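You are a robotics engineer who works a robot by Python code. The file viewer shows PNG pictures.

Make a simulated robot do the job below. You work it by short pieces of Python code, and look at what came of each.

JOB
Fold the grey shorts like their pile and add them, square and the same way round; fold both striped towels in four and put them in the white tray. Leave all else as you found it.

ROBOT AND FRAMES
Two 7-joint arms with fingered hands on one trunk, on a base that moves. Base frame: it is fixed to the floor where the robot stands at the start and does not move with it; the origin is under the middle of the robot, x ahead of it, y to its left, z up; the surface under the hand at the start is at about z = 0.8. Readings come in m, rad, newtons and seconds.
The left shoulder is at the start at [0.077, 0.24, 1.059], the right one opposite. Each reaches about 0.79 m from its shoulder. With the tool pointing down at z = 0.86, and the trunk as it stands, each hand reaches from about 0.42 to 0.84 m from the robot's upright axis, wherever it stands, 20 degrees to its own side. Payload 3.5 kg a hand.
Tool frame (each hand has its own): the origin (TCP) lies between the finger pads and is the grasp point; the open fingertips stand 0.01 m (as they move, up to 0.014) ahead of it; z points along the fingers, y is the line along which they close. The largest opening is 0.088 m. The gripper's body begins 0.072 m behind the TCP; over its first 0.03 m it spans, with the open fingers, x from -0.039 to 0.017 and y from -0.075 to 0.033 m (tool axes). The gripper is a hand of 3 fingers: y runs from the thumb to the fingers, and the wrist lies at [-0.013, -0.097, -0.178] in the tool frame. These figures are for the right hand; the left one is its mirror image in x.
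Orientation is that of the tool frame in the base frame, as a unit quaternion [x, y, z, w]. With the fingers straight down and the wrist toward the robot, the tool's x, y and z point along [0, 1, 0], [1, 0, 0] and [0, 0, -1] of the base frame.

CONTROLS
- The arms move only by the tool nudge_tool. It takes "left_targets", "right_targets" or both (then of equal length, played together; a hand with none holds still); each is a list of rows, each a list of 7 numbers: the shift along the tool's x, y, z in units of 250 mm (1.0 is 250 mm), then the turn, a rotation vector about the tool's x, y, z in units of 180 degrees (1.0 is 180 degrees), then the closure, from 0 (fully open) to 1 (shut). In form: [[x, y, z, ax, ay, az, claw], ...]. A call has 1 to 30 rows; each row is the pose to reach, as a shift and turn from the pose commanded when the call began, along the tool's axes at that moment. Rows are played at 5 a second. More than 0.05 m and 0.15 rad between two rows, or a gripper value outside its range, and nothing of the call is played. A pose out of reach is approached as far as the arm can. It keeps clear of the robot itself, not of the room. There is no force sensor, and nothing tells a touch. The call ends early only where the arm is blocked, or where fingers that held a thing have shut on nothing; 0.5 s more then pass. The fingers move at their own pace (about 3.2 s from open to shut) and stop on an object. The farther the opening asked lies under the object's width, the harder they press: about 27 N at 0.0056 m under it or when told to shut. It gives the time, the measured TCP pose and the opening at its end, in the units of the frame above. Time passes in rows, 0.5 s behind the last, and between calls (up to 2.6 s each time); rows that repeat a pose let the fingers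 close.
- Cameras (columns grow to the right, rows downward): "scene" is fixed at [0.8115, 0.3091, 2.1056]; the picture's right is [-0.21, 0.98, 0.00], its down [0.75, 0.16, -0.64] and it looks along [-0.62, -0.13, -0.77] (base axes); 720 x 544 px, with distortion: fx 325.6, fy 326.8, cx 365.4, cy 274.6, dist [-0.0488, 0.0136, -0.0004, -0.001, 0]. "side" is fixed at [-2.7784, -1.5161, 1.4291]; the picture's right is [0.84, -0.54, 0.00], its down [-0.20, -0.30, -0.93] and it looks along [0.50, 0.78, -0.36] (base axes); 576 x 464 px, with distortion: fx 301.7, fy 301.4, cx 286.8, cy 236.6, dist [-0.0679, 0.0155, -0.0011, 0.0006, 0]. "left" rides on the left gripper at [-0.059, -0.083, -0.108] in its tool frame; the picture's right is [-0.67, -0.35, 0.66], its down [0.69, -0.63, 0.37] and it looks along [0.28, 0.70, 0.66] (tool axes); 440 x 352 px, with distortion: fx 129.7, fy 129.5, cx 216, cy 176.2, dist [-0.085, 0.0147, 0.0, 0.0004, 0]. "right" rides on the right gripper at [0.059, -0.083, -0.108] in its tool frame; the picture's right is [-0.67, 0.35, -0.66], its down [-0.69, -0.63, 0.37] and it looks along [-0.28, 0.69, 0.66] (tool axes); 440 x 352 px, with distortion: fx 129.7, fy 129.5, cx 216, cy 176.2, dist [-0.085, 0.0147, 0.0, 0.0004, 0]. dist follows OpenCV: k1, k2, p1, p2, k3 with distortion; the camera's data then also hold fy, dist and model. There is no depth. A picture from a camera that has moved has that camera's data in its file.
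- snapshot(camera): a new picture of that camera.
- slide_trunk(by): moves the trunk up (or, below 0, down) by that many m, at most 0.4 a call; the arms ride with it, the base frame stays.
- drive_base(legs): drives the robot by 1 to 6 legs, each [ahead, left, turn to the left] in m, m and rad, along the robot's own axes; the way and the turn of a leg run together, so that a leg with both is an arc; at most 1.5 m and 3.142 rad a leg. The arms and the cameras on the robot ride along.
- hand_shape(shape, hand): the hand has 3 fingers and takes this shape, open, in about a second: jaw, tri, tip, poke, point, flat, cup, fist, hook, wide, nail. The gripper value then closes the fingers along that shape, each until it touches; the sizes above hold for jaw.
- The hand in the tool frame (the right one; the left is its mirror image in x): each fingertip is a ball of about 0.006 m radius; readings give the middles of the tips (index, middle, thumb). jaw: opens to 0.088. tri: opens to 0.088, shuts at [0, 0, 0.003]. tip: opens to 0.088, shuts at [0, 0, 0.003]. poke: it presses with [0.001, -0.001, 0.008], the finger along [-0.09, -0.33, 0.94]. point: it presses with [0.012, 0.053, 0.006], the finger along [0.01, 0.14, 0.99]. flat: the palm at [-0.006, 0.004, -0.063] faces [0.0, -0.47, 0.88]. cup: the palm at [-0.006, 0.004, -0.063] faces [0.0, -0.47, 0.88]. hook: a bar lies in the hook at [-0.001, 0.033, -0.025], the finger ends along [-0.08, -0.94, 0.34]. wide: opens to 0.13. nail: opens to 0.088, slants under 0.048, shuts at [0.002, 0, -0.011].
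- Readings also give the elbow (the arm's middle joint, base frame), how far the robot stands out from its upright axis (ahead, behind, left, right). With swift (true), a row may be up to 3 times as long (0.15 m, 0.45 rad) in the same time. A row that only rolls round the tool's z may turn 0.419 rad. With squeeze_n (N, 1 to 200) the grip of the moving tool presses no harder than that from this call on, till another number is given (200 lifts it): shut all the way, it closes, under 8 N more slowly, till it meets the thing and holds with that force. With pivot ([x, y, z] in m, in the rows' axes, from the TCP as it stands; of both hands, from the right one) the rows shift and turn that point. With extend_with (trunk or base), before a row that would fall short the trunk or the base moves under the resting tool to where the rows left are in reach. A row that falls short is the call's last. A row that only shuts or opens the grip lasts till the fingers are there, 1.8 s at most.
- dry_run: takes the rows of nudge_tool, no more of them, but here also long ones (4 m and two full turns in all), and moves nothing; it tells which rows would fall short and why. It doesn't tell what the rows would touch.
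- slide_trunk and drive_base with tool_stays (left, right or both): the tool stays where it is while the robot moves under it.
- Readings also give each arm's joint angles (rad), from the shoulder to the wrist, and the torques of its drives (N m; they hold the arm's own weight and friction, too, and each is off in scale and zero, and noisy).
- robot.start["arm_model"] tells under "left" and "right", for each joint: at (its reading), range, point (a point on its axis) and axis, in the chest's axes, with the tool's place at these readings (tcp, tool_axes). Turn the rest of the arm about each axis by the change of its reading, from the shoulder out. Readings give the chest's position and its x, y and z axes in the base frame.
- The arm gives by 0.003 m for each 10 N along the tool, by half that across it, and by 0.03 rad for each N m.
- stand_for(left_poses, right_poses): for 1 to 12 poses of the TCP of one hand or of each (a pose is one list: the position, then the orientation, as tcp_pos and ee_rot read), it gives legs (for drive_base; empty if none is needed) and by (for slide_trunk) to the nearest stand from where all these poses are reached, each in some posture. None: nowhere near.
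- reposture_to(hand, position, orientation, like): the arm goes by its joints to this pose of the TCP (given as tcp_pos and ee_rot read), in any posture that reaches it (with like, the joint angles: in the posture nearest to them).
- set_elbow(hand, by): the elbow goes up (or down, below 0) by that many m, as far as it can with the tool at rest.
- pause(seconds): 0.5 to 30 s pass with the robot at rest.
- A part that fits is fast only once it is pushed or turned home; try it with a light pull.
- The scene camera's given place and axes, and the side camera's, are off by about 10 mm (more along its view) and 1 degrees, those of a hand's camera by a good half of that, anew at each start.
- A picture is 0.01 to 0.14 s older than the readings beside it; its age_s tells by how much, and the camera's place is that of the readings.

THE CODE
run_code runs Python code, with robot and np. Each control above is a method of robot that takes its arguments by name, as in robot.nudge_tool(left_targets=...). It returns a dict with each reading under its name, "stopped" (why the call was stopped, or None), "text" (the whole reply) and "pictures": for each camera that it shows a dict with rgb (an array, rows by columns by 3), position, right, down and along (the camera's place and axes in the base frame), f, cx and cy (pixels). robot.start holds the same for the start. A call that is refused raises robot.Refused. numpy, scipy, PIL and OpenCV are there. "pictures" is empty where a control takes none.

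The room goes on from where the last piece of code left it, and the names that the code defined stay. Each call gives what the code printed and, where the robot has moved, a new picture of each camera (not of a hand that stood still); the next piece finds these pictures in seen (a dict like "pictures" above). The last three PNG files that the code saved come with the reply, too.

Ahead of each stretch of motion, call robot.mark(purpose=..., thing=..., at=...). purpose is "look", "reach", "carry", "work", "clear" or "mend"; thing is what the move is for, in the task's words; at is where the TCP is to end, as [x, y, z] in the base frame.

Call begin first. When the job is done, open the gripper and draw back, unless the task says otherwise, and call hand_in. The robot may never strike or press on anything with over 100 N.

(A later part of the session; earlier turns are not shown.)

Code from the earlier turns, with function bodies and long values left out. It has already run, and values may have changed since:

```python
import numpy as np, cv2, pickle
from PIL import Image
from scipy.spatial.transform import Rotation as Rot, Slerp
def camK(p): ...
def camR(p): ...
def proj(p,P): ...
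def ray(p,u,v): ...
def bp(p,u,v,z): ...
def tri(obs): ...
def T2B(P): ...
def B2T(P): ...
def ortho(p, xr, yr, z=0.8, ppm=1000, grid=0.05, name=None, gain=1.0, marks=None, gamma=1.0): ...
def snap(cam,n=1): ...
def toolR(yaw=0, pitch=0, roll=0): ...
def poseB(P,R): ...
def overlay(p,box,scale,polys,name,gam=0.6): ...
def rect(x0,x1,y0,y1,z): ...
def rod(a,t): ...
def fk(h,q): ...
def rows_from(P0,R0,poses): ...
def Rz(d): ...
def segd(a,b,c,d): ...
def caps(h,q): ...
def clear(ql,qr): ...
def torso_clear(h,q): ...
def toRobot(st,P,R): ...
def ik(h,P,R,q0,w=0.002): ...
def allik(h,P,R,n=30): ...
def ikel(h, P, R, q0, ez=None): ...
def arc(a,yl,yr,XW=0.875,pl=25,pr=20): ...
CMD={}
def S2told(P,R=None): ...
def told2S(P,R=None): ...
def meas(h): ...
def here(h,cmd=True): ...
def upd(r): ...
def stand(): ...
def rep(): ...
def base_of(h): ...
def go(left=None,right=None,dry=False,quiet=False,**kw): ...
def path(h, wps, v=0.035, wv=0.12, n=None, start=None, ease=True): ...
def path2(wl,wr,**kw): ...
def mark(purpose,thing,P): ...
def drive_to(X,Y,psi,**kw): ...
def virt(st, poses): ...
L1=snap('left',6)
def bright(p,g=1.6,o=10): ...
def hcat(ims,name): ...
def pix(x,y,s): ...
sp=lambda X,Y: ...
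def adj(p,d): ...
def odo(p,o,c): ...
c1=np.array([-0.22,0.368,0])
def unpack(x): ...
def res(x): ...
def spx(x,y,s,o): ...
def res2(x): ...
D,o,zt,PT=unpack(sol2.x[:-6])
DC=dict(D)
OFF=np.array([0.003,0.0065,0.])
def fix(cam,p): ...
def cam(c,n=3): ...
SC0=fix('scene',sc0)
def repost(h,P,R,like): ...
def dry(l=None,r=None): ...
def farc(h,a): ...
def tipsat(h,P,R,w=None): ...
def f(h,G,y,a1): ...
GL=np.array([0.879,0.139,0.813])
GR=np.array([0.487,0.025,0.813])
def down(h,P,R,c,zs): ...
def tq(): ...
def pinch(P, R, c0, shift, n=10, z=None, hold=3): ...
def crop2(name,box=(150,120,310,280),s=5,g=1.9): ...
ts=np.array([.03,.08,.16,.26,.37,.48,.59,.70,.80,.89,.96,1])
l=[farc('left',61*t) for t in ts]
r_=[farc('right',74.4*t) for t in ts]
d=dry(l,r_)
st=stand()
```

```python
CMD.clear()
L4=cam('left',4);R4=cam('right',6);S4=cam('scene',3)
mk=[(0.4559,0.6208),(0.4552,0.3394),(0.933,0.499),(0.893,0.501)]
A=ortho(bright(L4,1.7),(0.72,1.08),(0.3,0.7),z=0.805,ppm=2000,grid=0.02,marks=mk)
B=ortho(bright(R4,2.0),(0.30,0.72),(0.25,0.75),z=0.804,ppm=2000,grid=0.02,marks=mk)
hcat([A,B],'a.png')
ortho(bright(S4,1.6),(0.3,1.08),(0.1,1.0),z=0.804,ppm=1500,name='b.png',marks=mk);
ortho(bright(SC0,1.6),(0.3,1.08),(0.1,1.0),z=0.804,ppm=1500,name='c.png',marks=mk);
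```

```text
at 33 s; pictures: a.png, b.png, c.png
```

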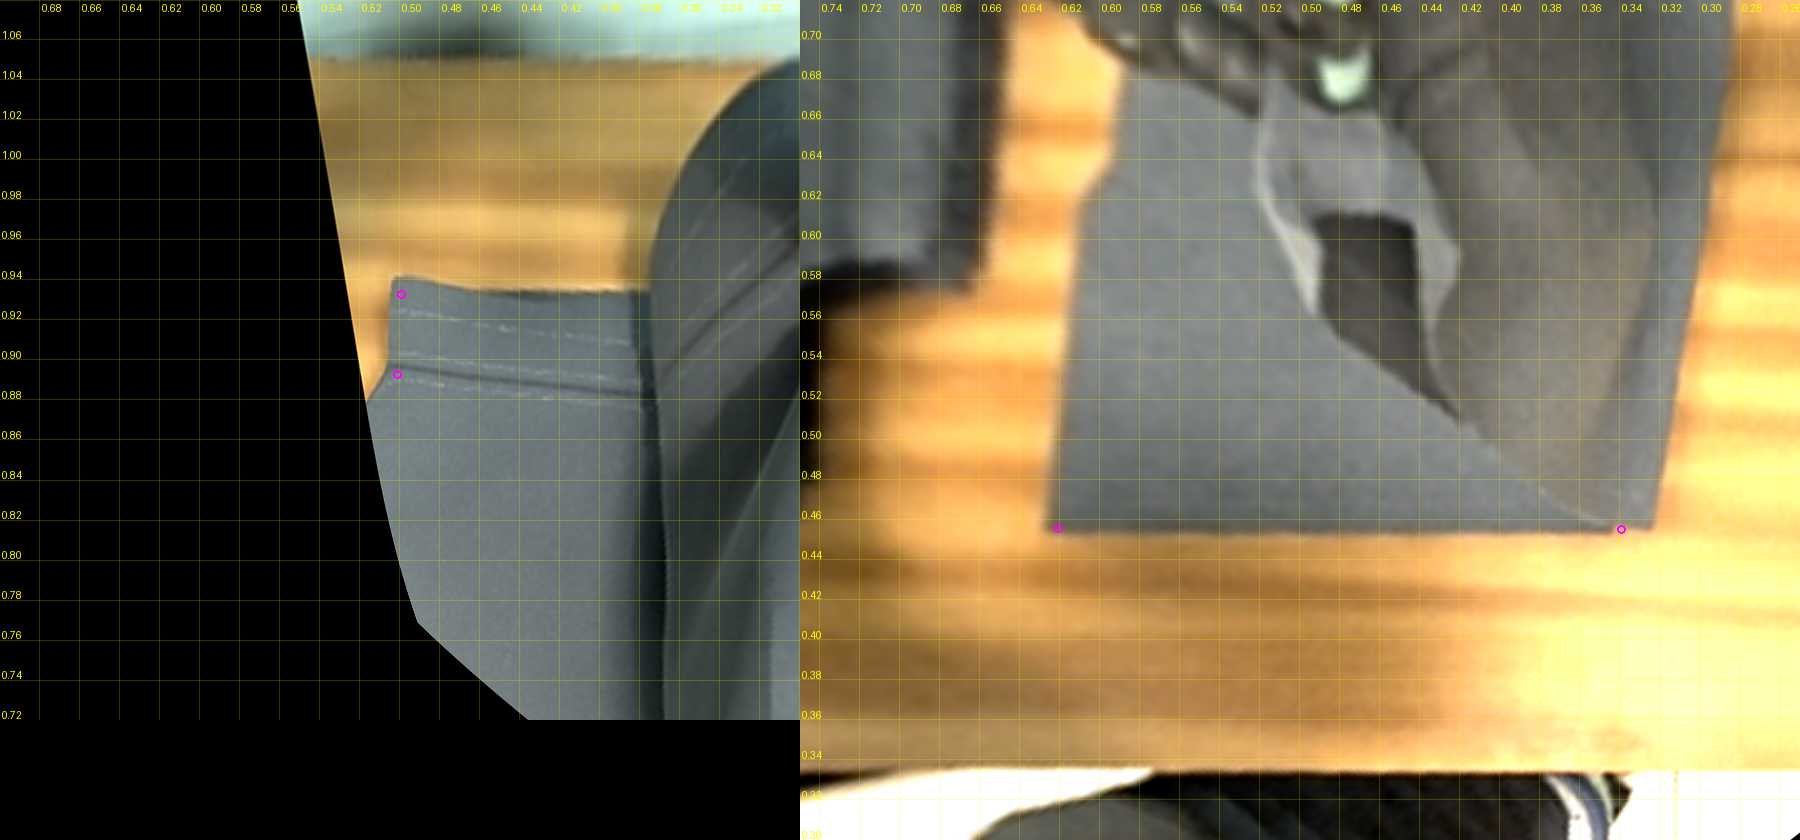

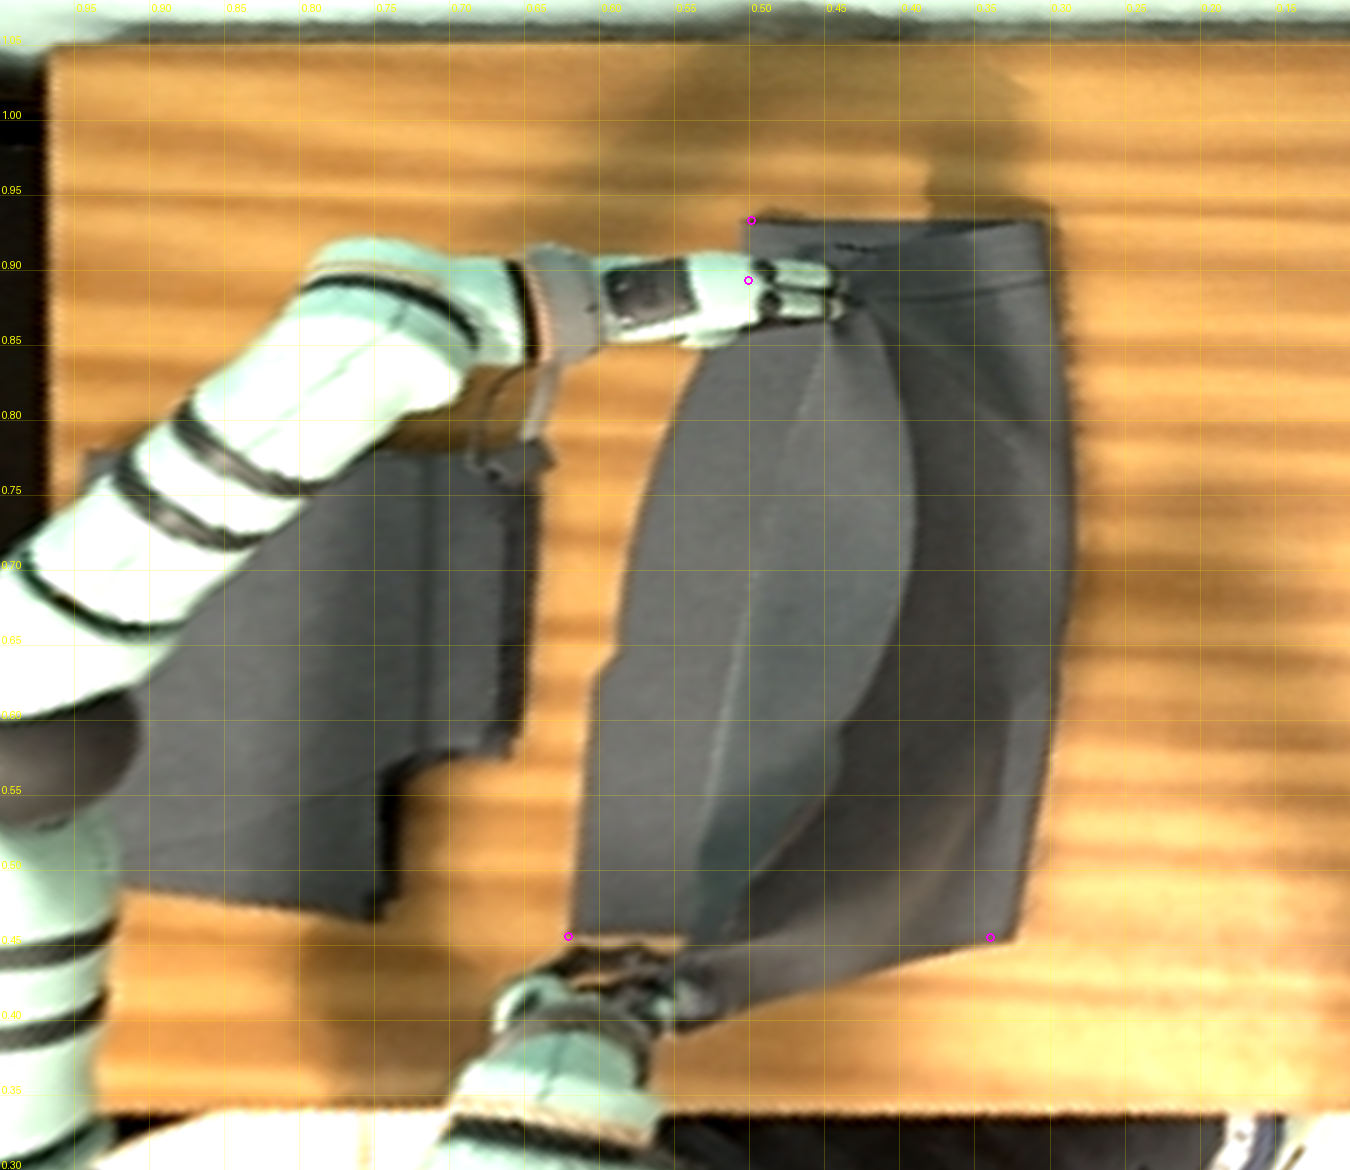

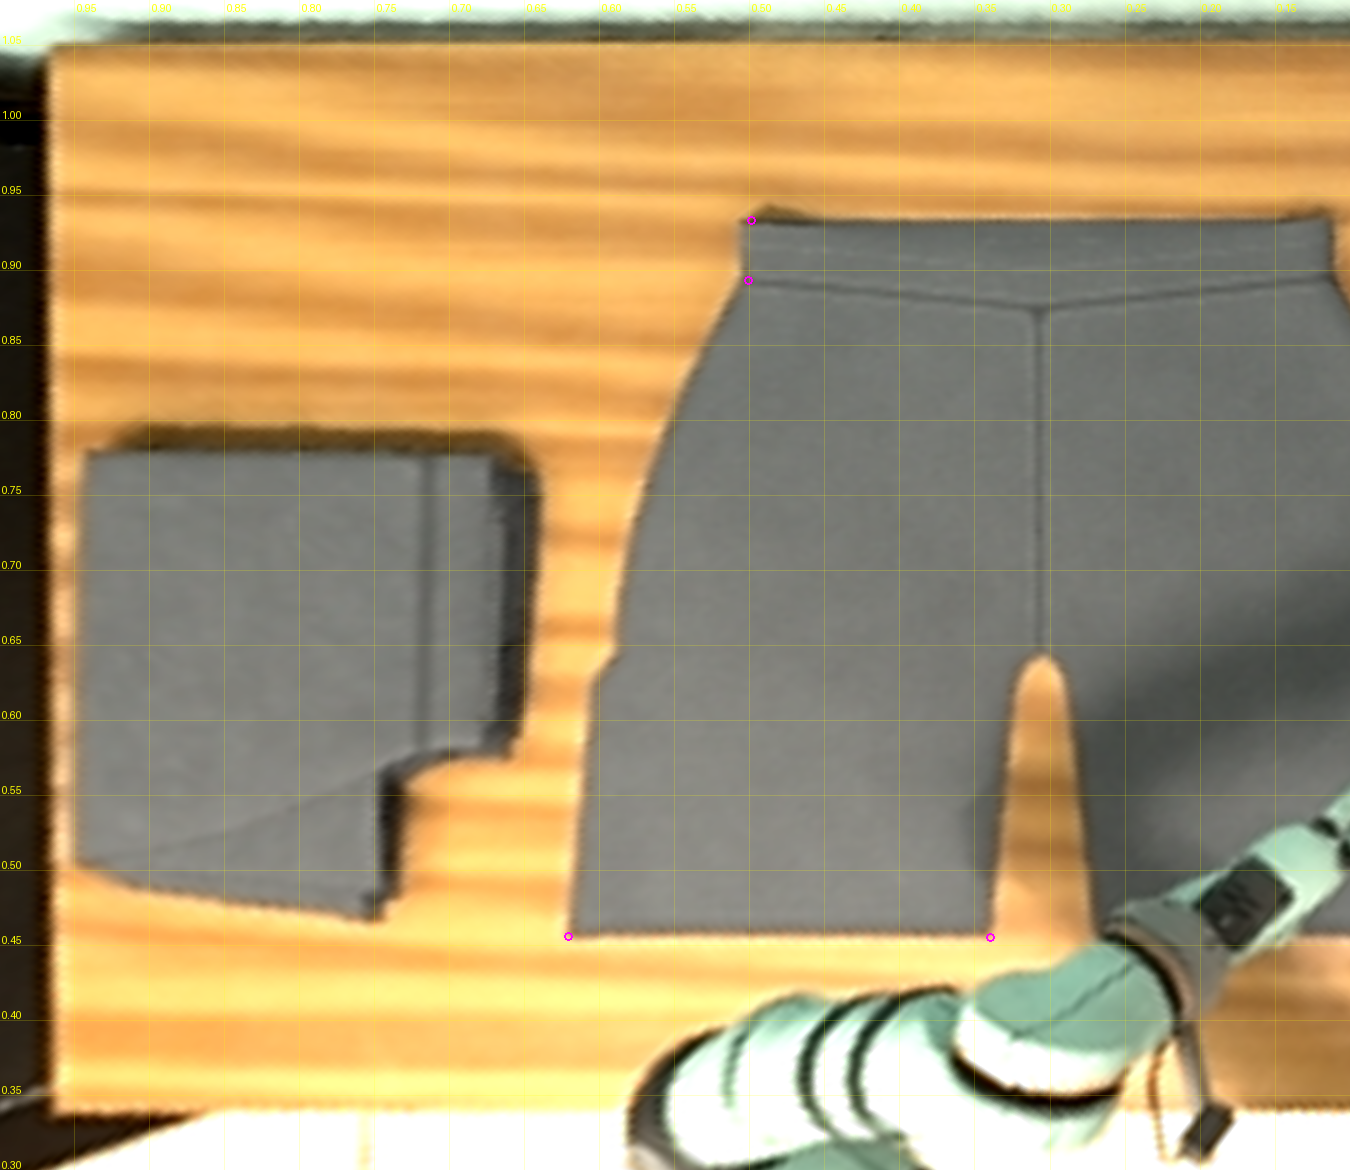

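```python
OFF=OFF+[0,0.004,0]
def Rf(y,p): return Rot.from_euler('x',-p,degrees=True).as_matrix()@toolR(y)
wl=[(np.array([0.870,0.425,0.905]),Rf(-80,20),1),(np.array([0.872,0.462,0.838]),Rf(-90,30),1)]
wr=[(np.array([0.495,0.475,1.0]),Rf(80,10),1),(np.array([0.494,0.545,0.915]),Rf(86,13),1),(np.array([0.492,0.575,0.838]),Rf(90,15),1)]
pp=path2(wl,wr,v=0.028)
d=dry(pp['left'],pp['right']);print(len(pp['left']),d)
mark('work','grey shorts, fold leg over leg',wl[-1][0])
if 'every' in d: go(**pp)
S5=cam('scene',3)
ortho(bright(S5,1.6),(0.38,1.0),(0.2,0.8),z=0.808,ppm=2000,name='b.png',marks=mk);
crop2('a.png',box=(100,60,400,352),s=3)
```

```text
13 every row is in reach
t 36.1 stopped None stand [  0.097   0.621 -39.815] chest z 1.0653
left [0.8712 0.463  0.8375] w 0.0014 cmd-meas [ 0.8 -1.   0.5] rot 0.002 yaw -90 z [ 0.   -0.5  -0.87] q [ 1.07  0.96 -0.43  0.72  2.53 -1.28 -1.02] elbow [0.62 0.75 0.97]
right [0.4918 0.576  0.838 ] w 0.0042 cmd-meas [ 0.2 -1.  -0. ] rot 0.005 yaw 90 z [ 0.   -0.26 -0.97] q [ 1.9   0.03 -1.39  1.36  2.17 -1.33 -0.23] elbow [0.33 0.3  1.07]
at 36 s; pictures: scene, right, left, side, b.png, a.png
```

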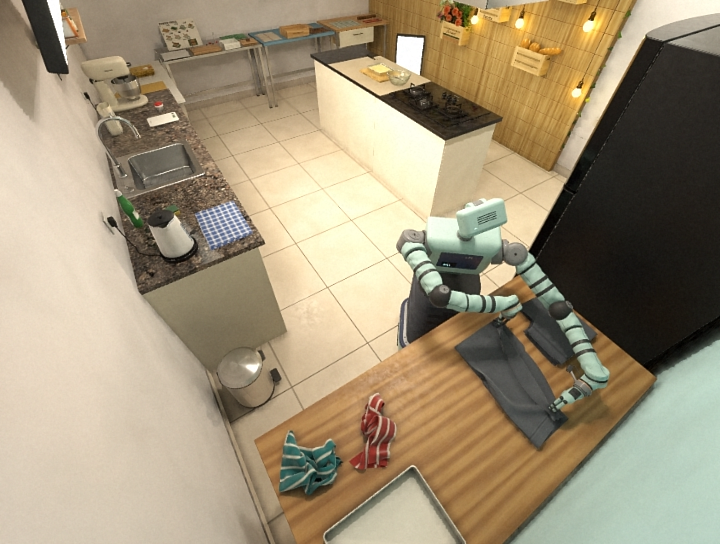

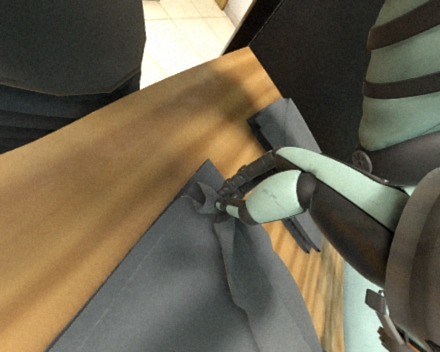

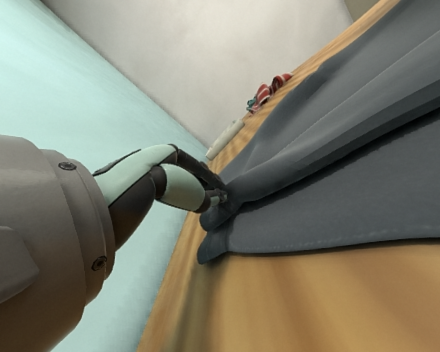

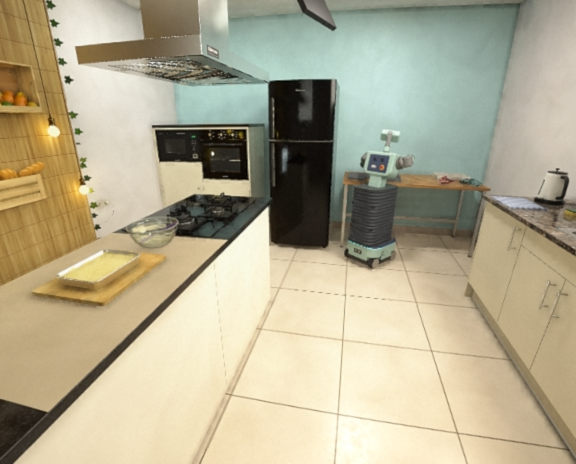

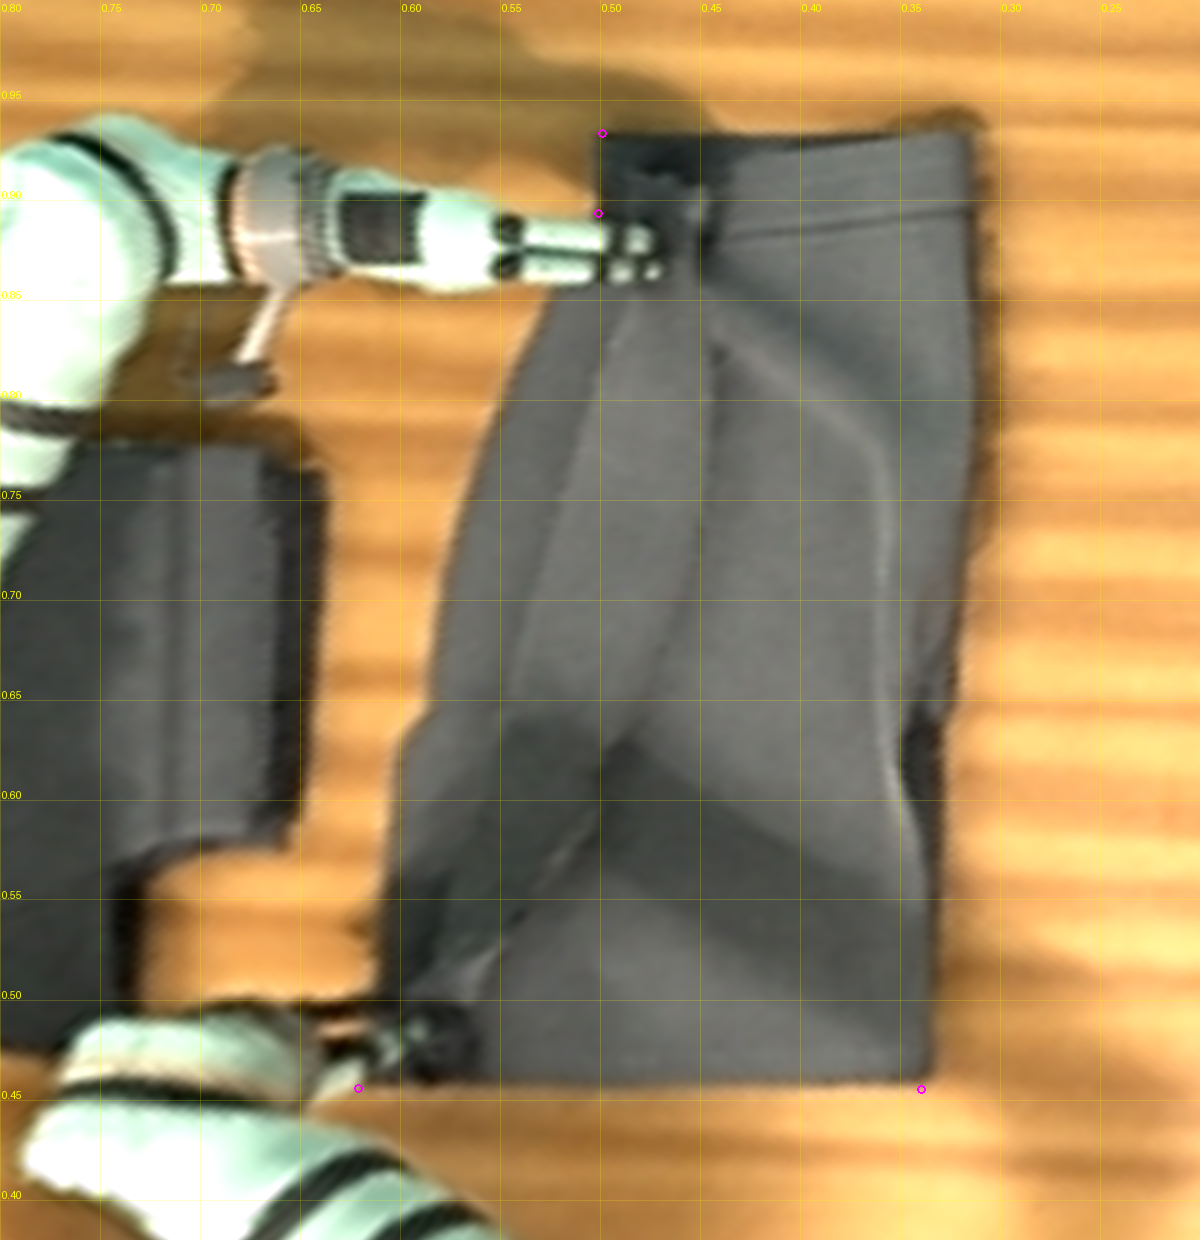

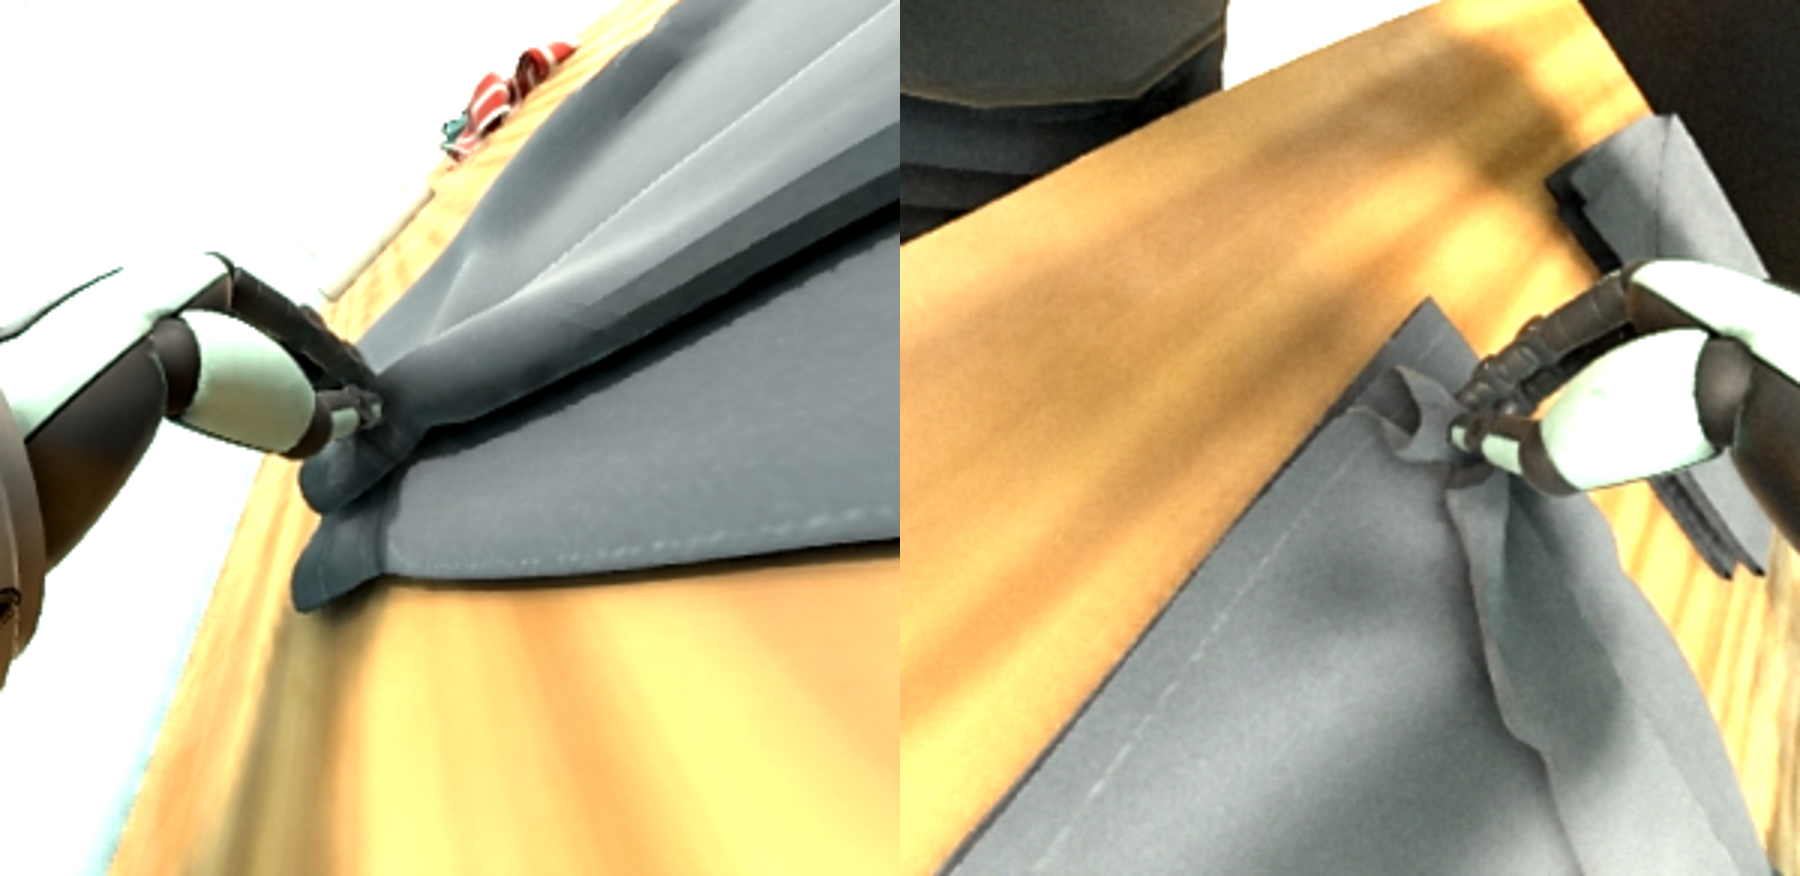

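```python
def rel(P,R,zs):
    P=np.array(P);o=[]
    for dy,z,c in zs:o.append((np.array([P[0],P[1]+dy,z]),R,c))
    return o
l=rel([0.874,0.462,0],Rf(-90,30),[(0,.828,1),(0,.826,.9),(.004,.827,.8),(.009,.829,.72),(.016,.83,.68),(.028,.831,.68),(.042,.835,.68),(.055,.85,.68),(.06,.875,.68)])
r_=rel([0.490,0.575,0],Rf(90,12),[(0,.826,1),(0,.823,.9),(.004,.824,.8),(.009,.825,.72),(.016,.825,.68),(.027,.826,.68),(.038,.83,.68),(.045,.848,.68),(.04,.875,.68)])
d=dry(l,r_);print(d)
mark('clear','grey shorts',l[-1][0])
if 'every' in d: go(l,r_)
S5=cam('scene',3)
ortho(bright(S5,1.6),(0.38,1.0),(0.2,0.8),z=0.808,ppm=2000,name='b.png',marks=mk);
crop2('a.png',box=(100,60,400,352),s=3)
```

```text
every row is in reach
t 38.6 stopped None stand [  0.097   0.621 -39.815] chest z 1.0644
left [0.8725 0.5232 0.875 ] w 0.0269 cmd-meas [ 1.5 -1.2 -0. ] rot 0.005 yaw -90 z [ 0.   -0.5  -0.87] q [ 0.94  1.07 -0.23  0.87  2.5  -1.42 -0.88] elbow [0.61 0.8  0.97]
right [0.4893 0.6154 0.8749] w 0.027 cmd-meas [ 0.7 -0.4  0.1] rot 0.004 yaw 90 z [ 0.   -0.21 -0.98] q [ 1.99 -0.02 -1.33  1.33  2.24 -1.32 -0.2 ] elbow [0.33 0.32 1.09]
at 39 s; pictures: scene, right, left, side, b.png, a.png
```

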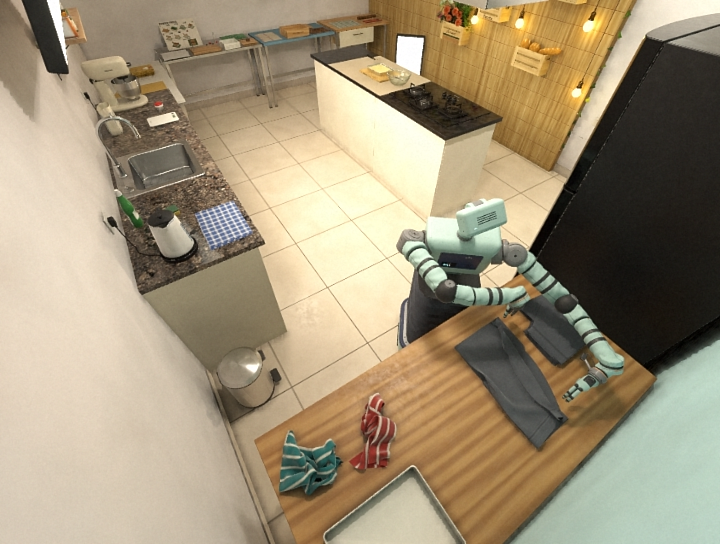

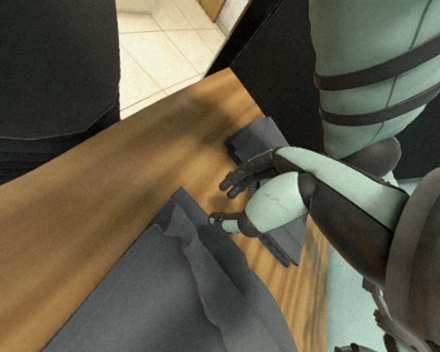

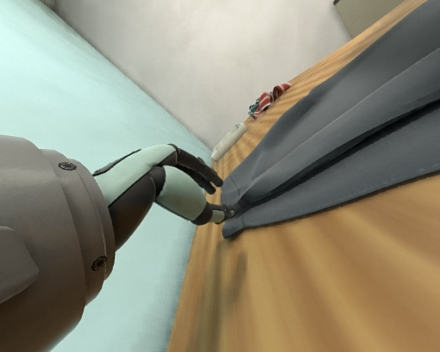

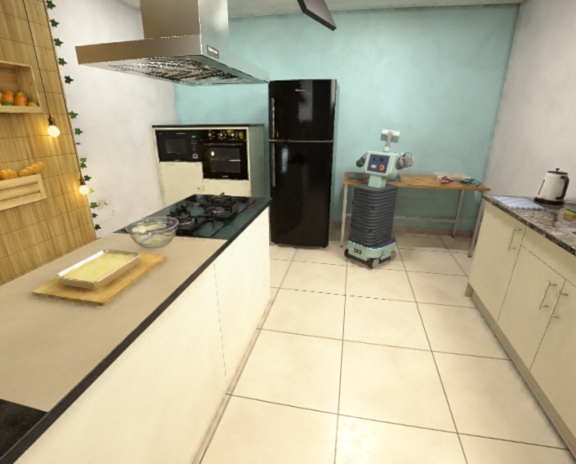

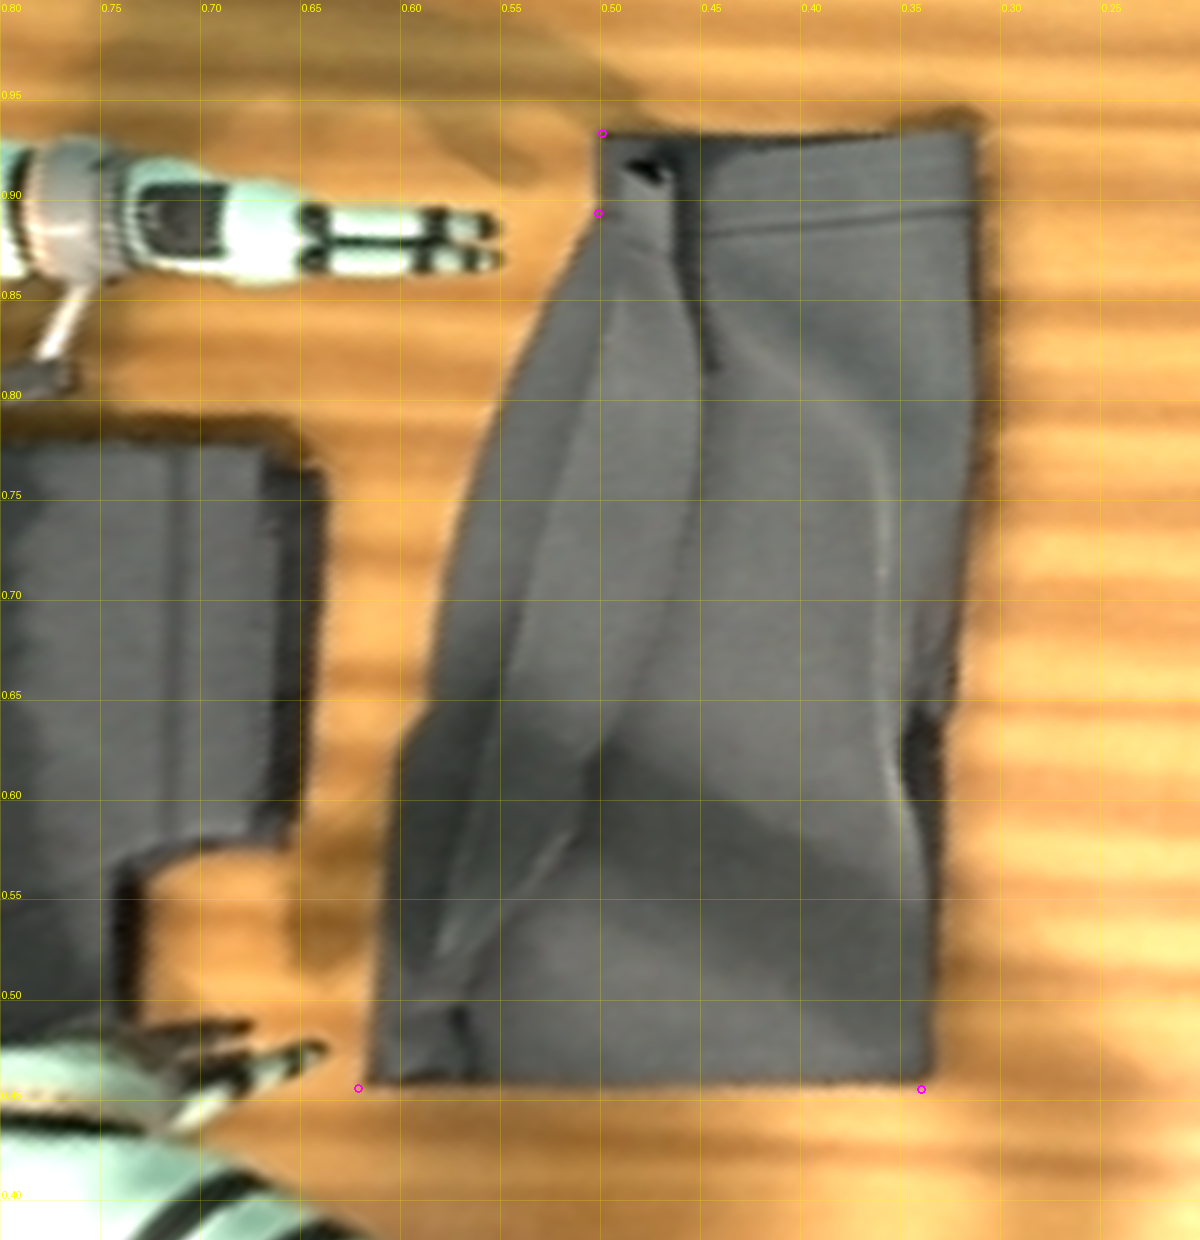

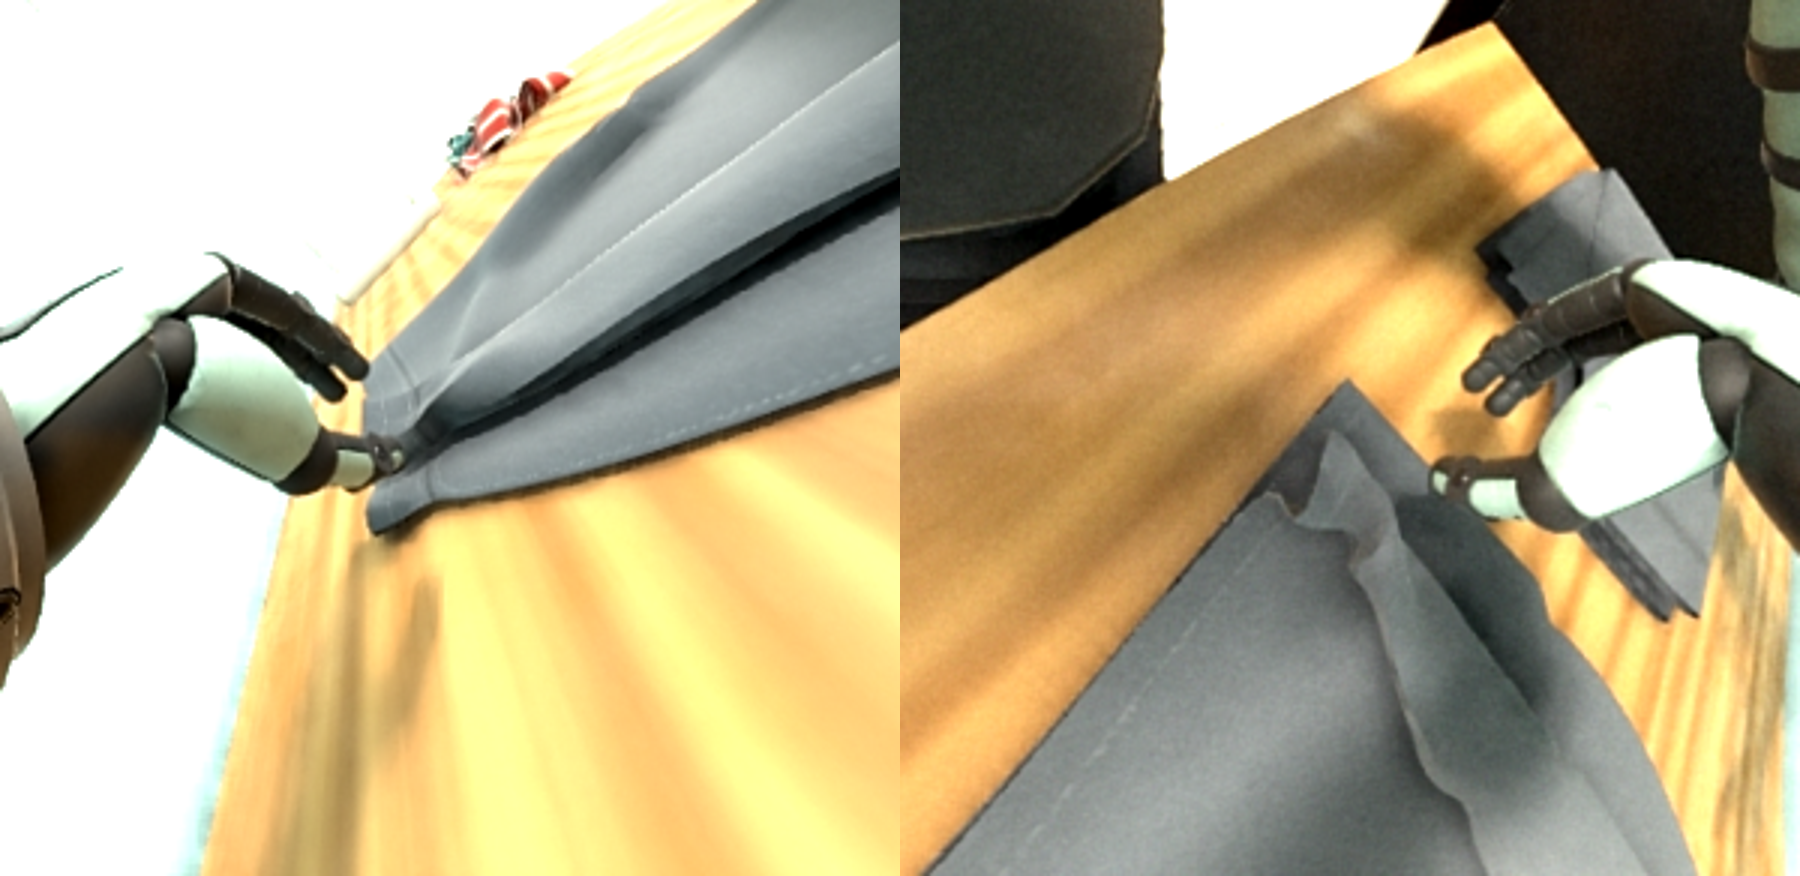

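```python
L5=cam('left',6);R5=cam('right',10);S5=cam('scene',8)
Image.fromarray(bright(R5,2.4,15)['rgb'][170:352,110:310]).resize((1400,1274),Image.BICUBIC).save('a.png')
Image.fromarray(bright(L5,2.2,15)['rgb'][0:260,200:440]).resize((1200,1300),Image.BICUBIC).save('b.png')
Image.fromarray(bright(S5,3.2,35)['rgb'][310:455,445:580]).resize((1215,1305),Image.BICUBIC).save('c.png')
```

```text
at 39 s; pictures: a.png, b.png, c.png
```

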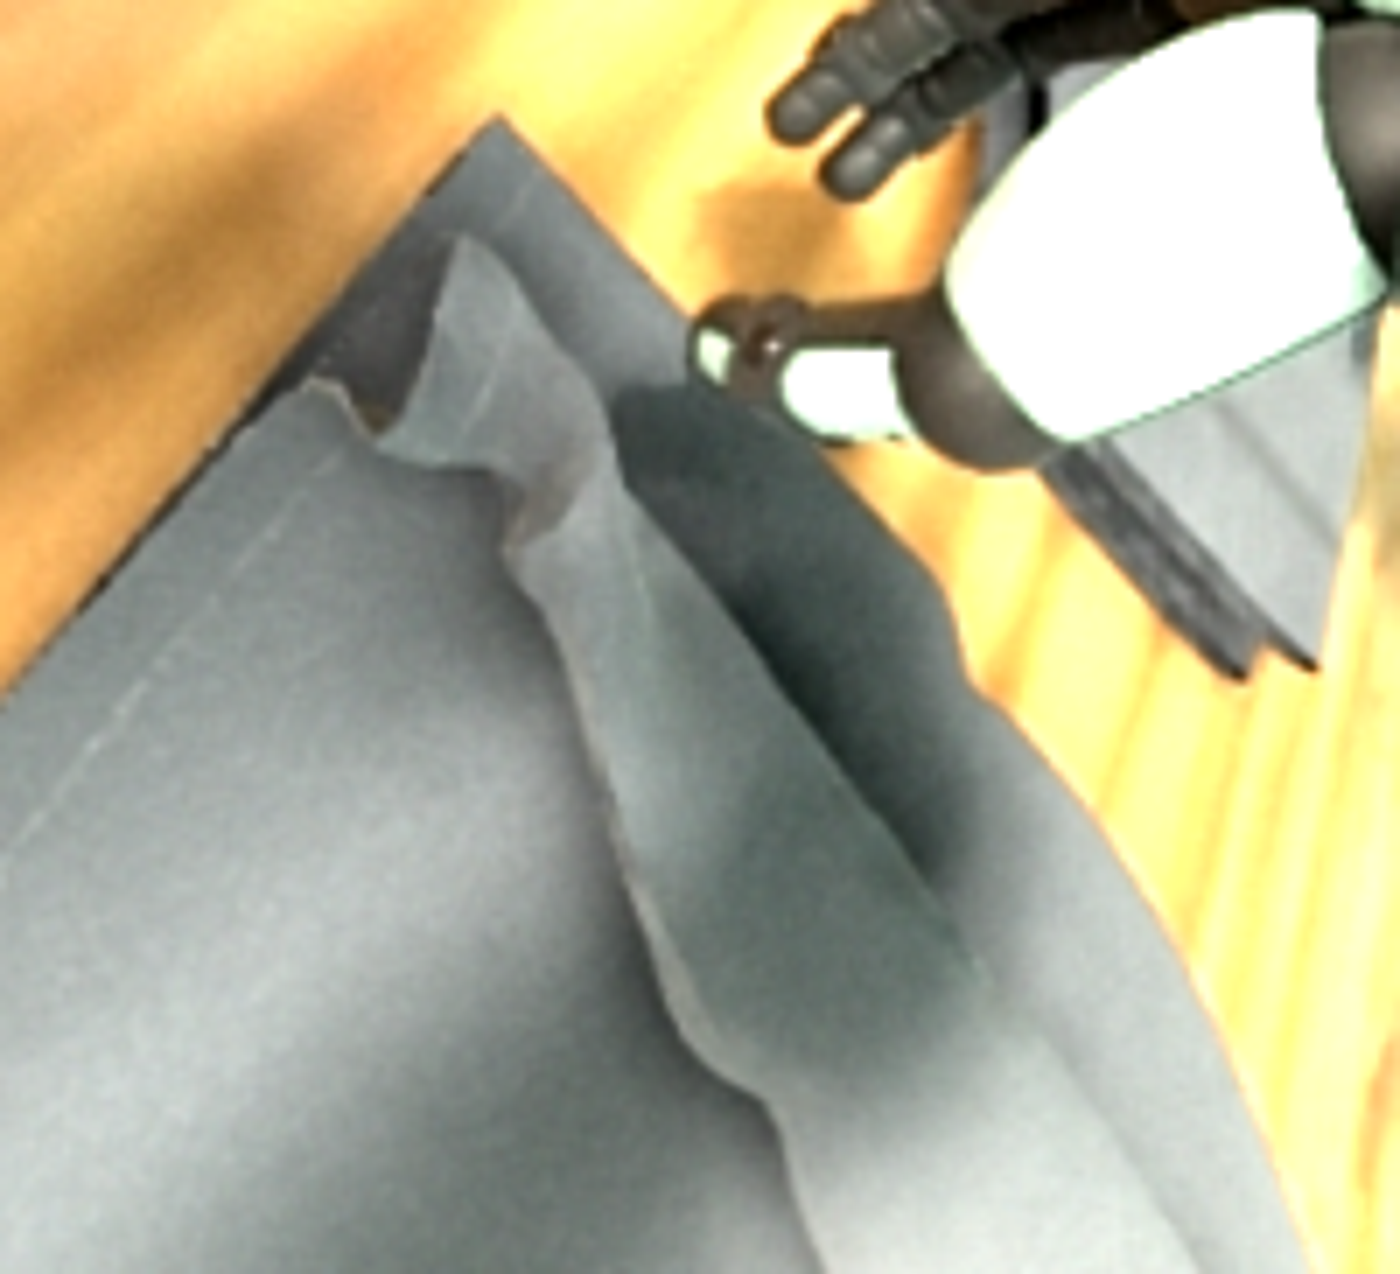

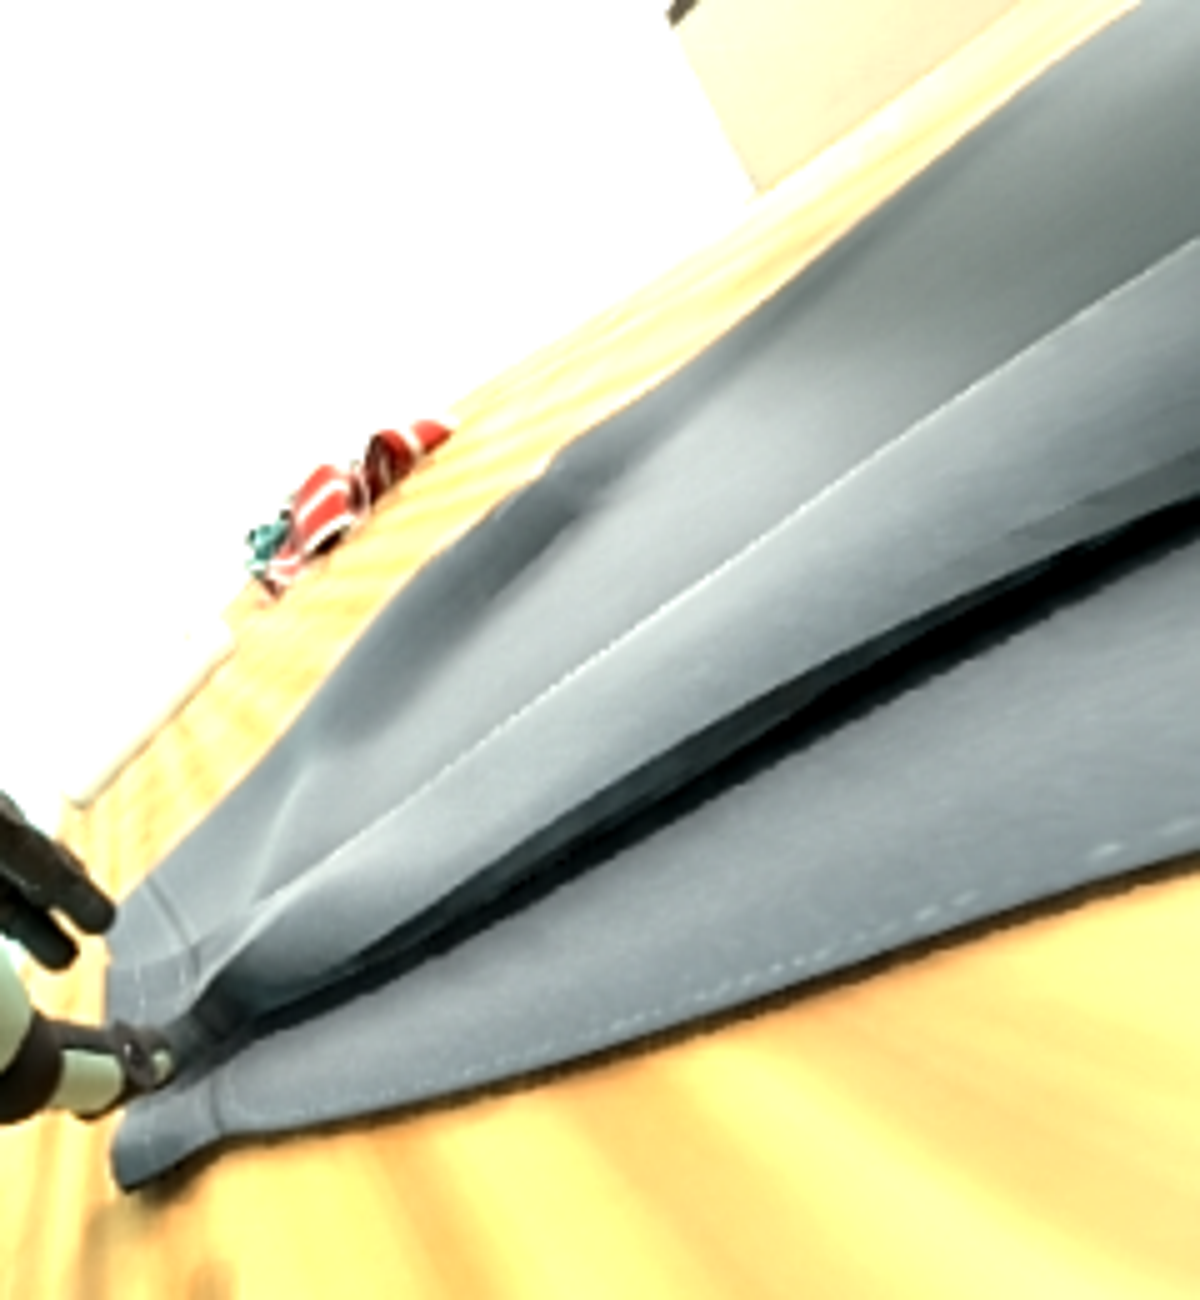

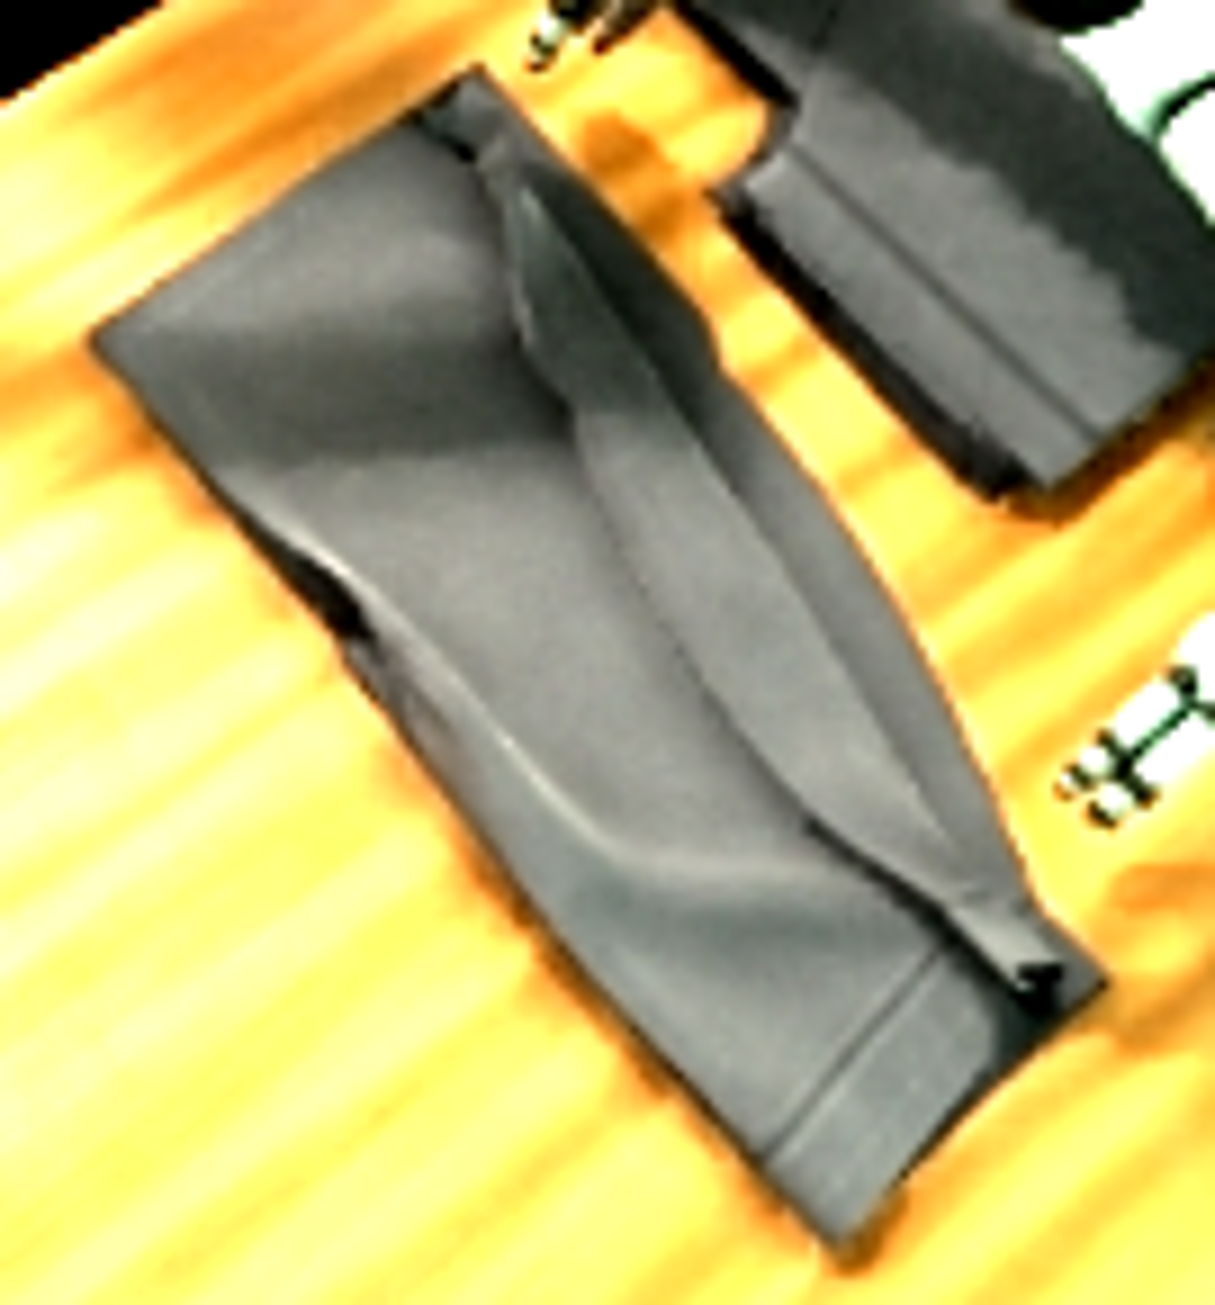

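```python
def T3(*obs):
    X,e=tri([(p,*uv) for p,uv in obs]);return np.round(B2T(X),4),e
print(T3((R5,spx(765,1100,7,[110,170])),(S5,spx(570,408,9,[445,310]))))
print(T3((R5,spx(690,1040,7,[110,170])),(S5,spx(528,345,9,[445,310]))))
print('hem corner',T3((R5,spx(497,115,7,[110,170])),(S5,spx(479,63,9,[445,310]))))
print('notch',T3((R5,spx(972,690,7,[110,170])),(S5,spx(722,375,9,[445,310]))))
print('pile top',T3((R5,spx(1317,662,7,[110,170])),(S5,spx(1047,492,9,[445,310]))))
print('pile top',T3((fix('left',L1) if False else adj(odo(L1,o,c1),DC['left']),pix(870,1208,4)),(S5,spx(1047,492,9,[445,310])),(R5,spx(1317,662,7,[110,170]))))
```

```text
(array([0.6182, 0.5023, 0.8143]), [array([ 0.5, -0.3]), array([-0.2, -0. ])])
(array([0.5859, 0.5073, 0.8211]), [array([-0.6,  0.2]), array([ 0.2, -0. ])])
hem corner (array([0.4549, 0.6257, 0.7974]), [array([-0.3,  0. ]), array([ 0.1, -0. ])])
notch (array([0.6471, 0.5906, 0.8001]), [array([-0.5,  0.3]), array([ 0.2, -0.1])])
pile top (array([0.7764, 0.6586, 0.8218]), [array([-0.5,  0.3]), array([ 0.3, -0.2])])
pile top (array([0.7765, 0.6584, 0.8217]), [array([-0. ,  0.2]), array([ 0.3, -0.2]), array([-0.5,  0.5])])
at 39 s; pictures: none, as the robot has not moved
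```

```python
def seq(h,*segs,**kw):
    # segs: (waypoints, speed) played one after the other
    out=[];s=None
    for w,v in segs:
        p=path(h,w,v=v,start=s,**kw);out+=p;s=p[-1]
    return out
Rs=toolR(-15)
l=seq('left',([(np.array([0.78,0.45,0.885]),toolR(-45,12),0.3),(np.array([0.70,0.42,0.85]),Rs,0.0),(np.array([0.70,0.422,0.820]),Rs,0.0)],0.035),
      ([(np.array([0.735,0.56,0.821]),Rs,0),(np.array([0.745,0.60,0.823]),Rs,0),(np.array([0.745,0.615,0.85]),Rs,0),(np.array([0.72,0.615,0.90]),Rs,0)],0.02),wv=0.125)
r_=path('right',[(np.array([0.49,0.50,0.91]),toolR(60),0.6),(np.array([0.48,0.33,0.92]),toolR(10),0.45)],wv=0.125)
r_=r_+[r_[-1]]*(len(l)-len(r_))
d=dry(l,r_);print(len(l),d)
mark('mend','grey shorts, lip of the hip',[0.745,0.6,0.823])
if 'every' in d: go(l,r_)
S5=cam('scene',4)
ortho(bright(S5,2.4,25),(0.38,1.0),(0.2,0.8),z=0.808,ppm=2000,name='b.png',marks=mk);
```

```text
30 every row is in reach
t 45.1 stopped None stand [  0.097   0.621 -39.815] chest z 1.0654
left [0.7183 0.6161 0.9002] w 0.0829 cmd-meas [ 1.7 -1.1 -0.2] rot 0.004 yaw -15 z [-0.  0. -1.] q [ 0.87  1.84 -0.68  2.24  1.48 -1.36  1.76] elbow [0.56 0.93 1.14]
right [0.4797 0.3305 0.9201] w 0.049 cmd-meas [ 0.3 -0.5 -0.1] rot 0.003 yaw 10 z [ 0.  0. -1.] q [ 1.97  0.91 -1.52  2.04  1.55 -1.01  1.14] elbow [0.17 0.12 1.16]
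at 45 s; pictures: scene, right, left, side, b.png
```

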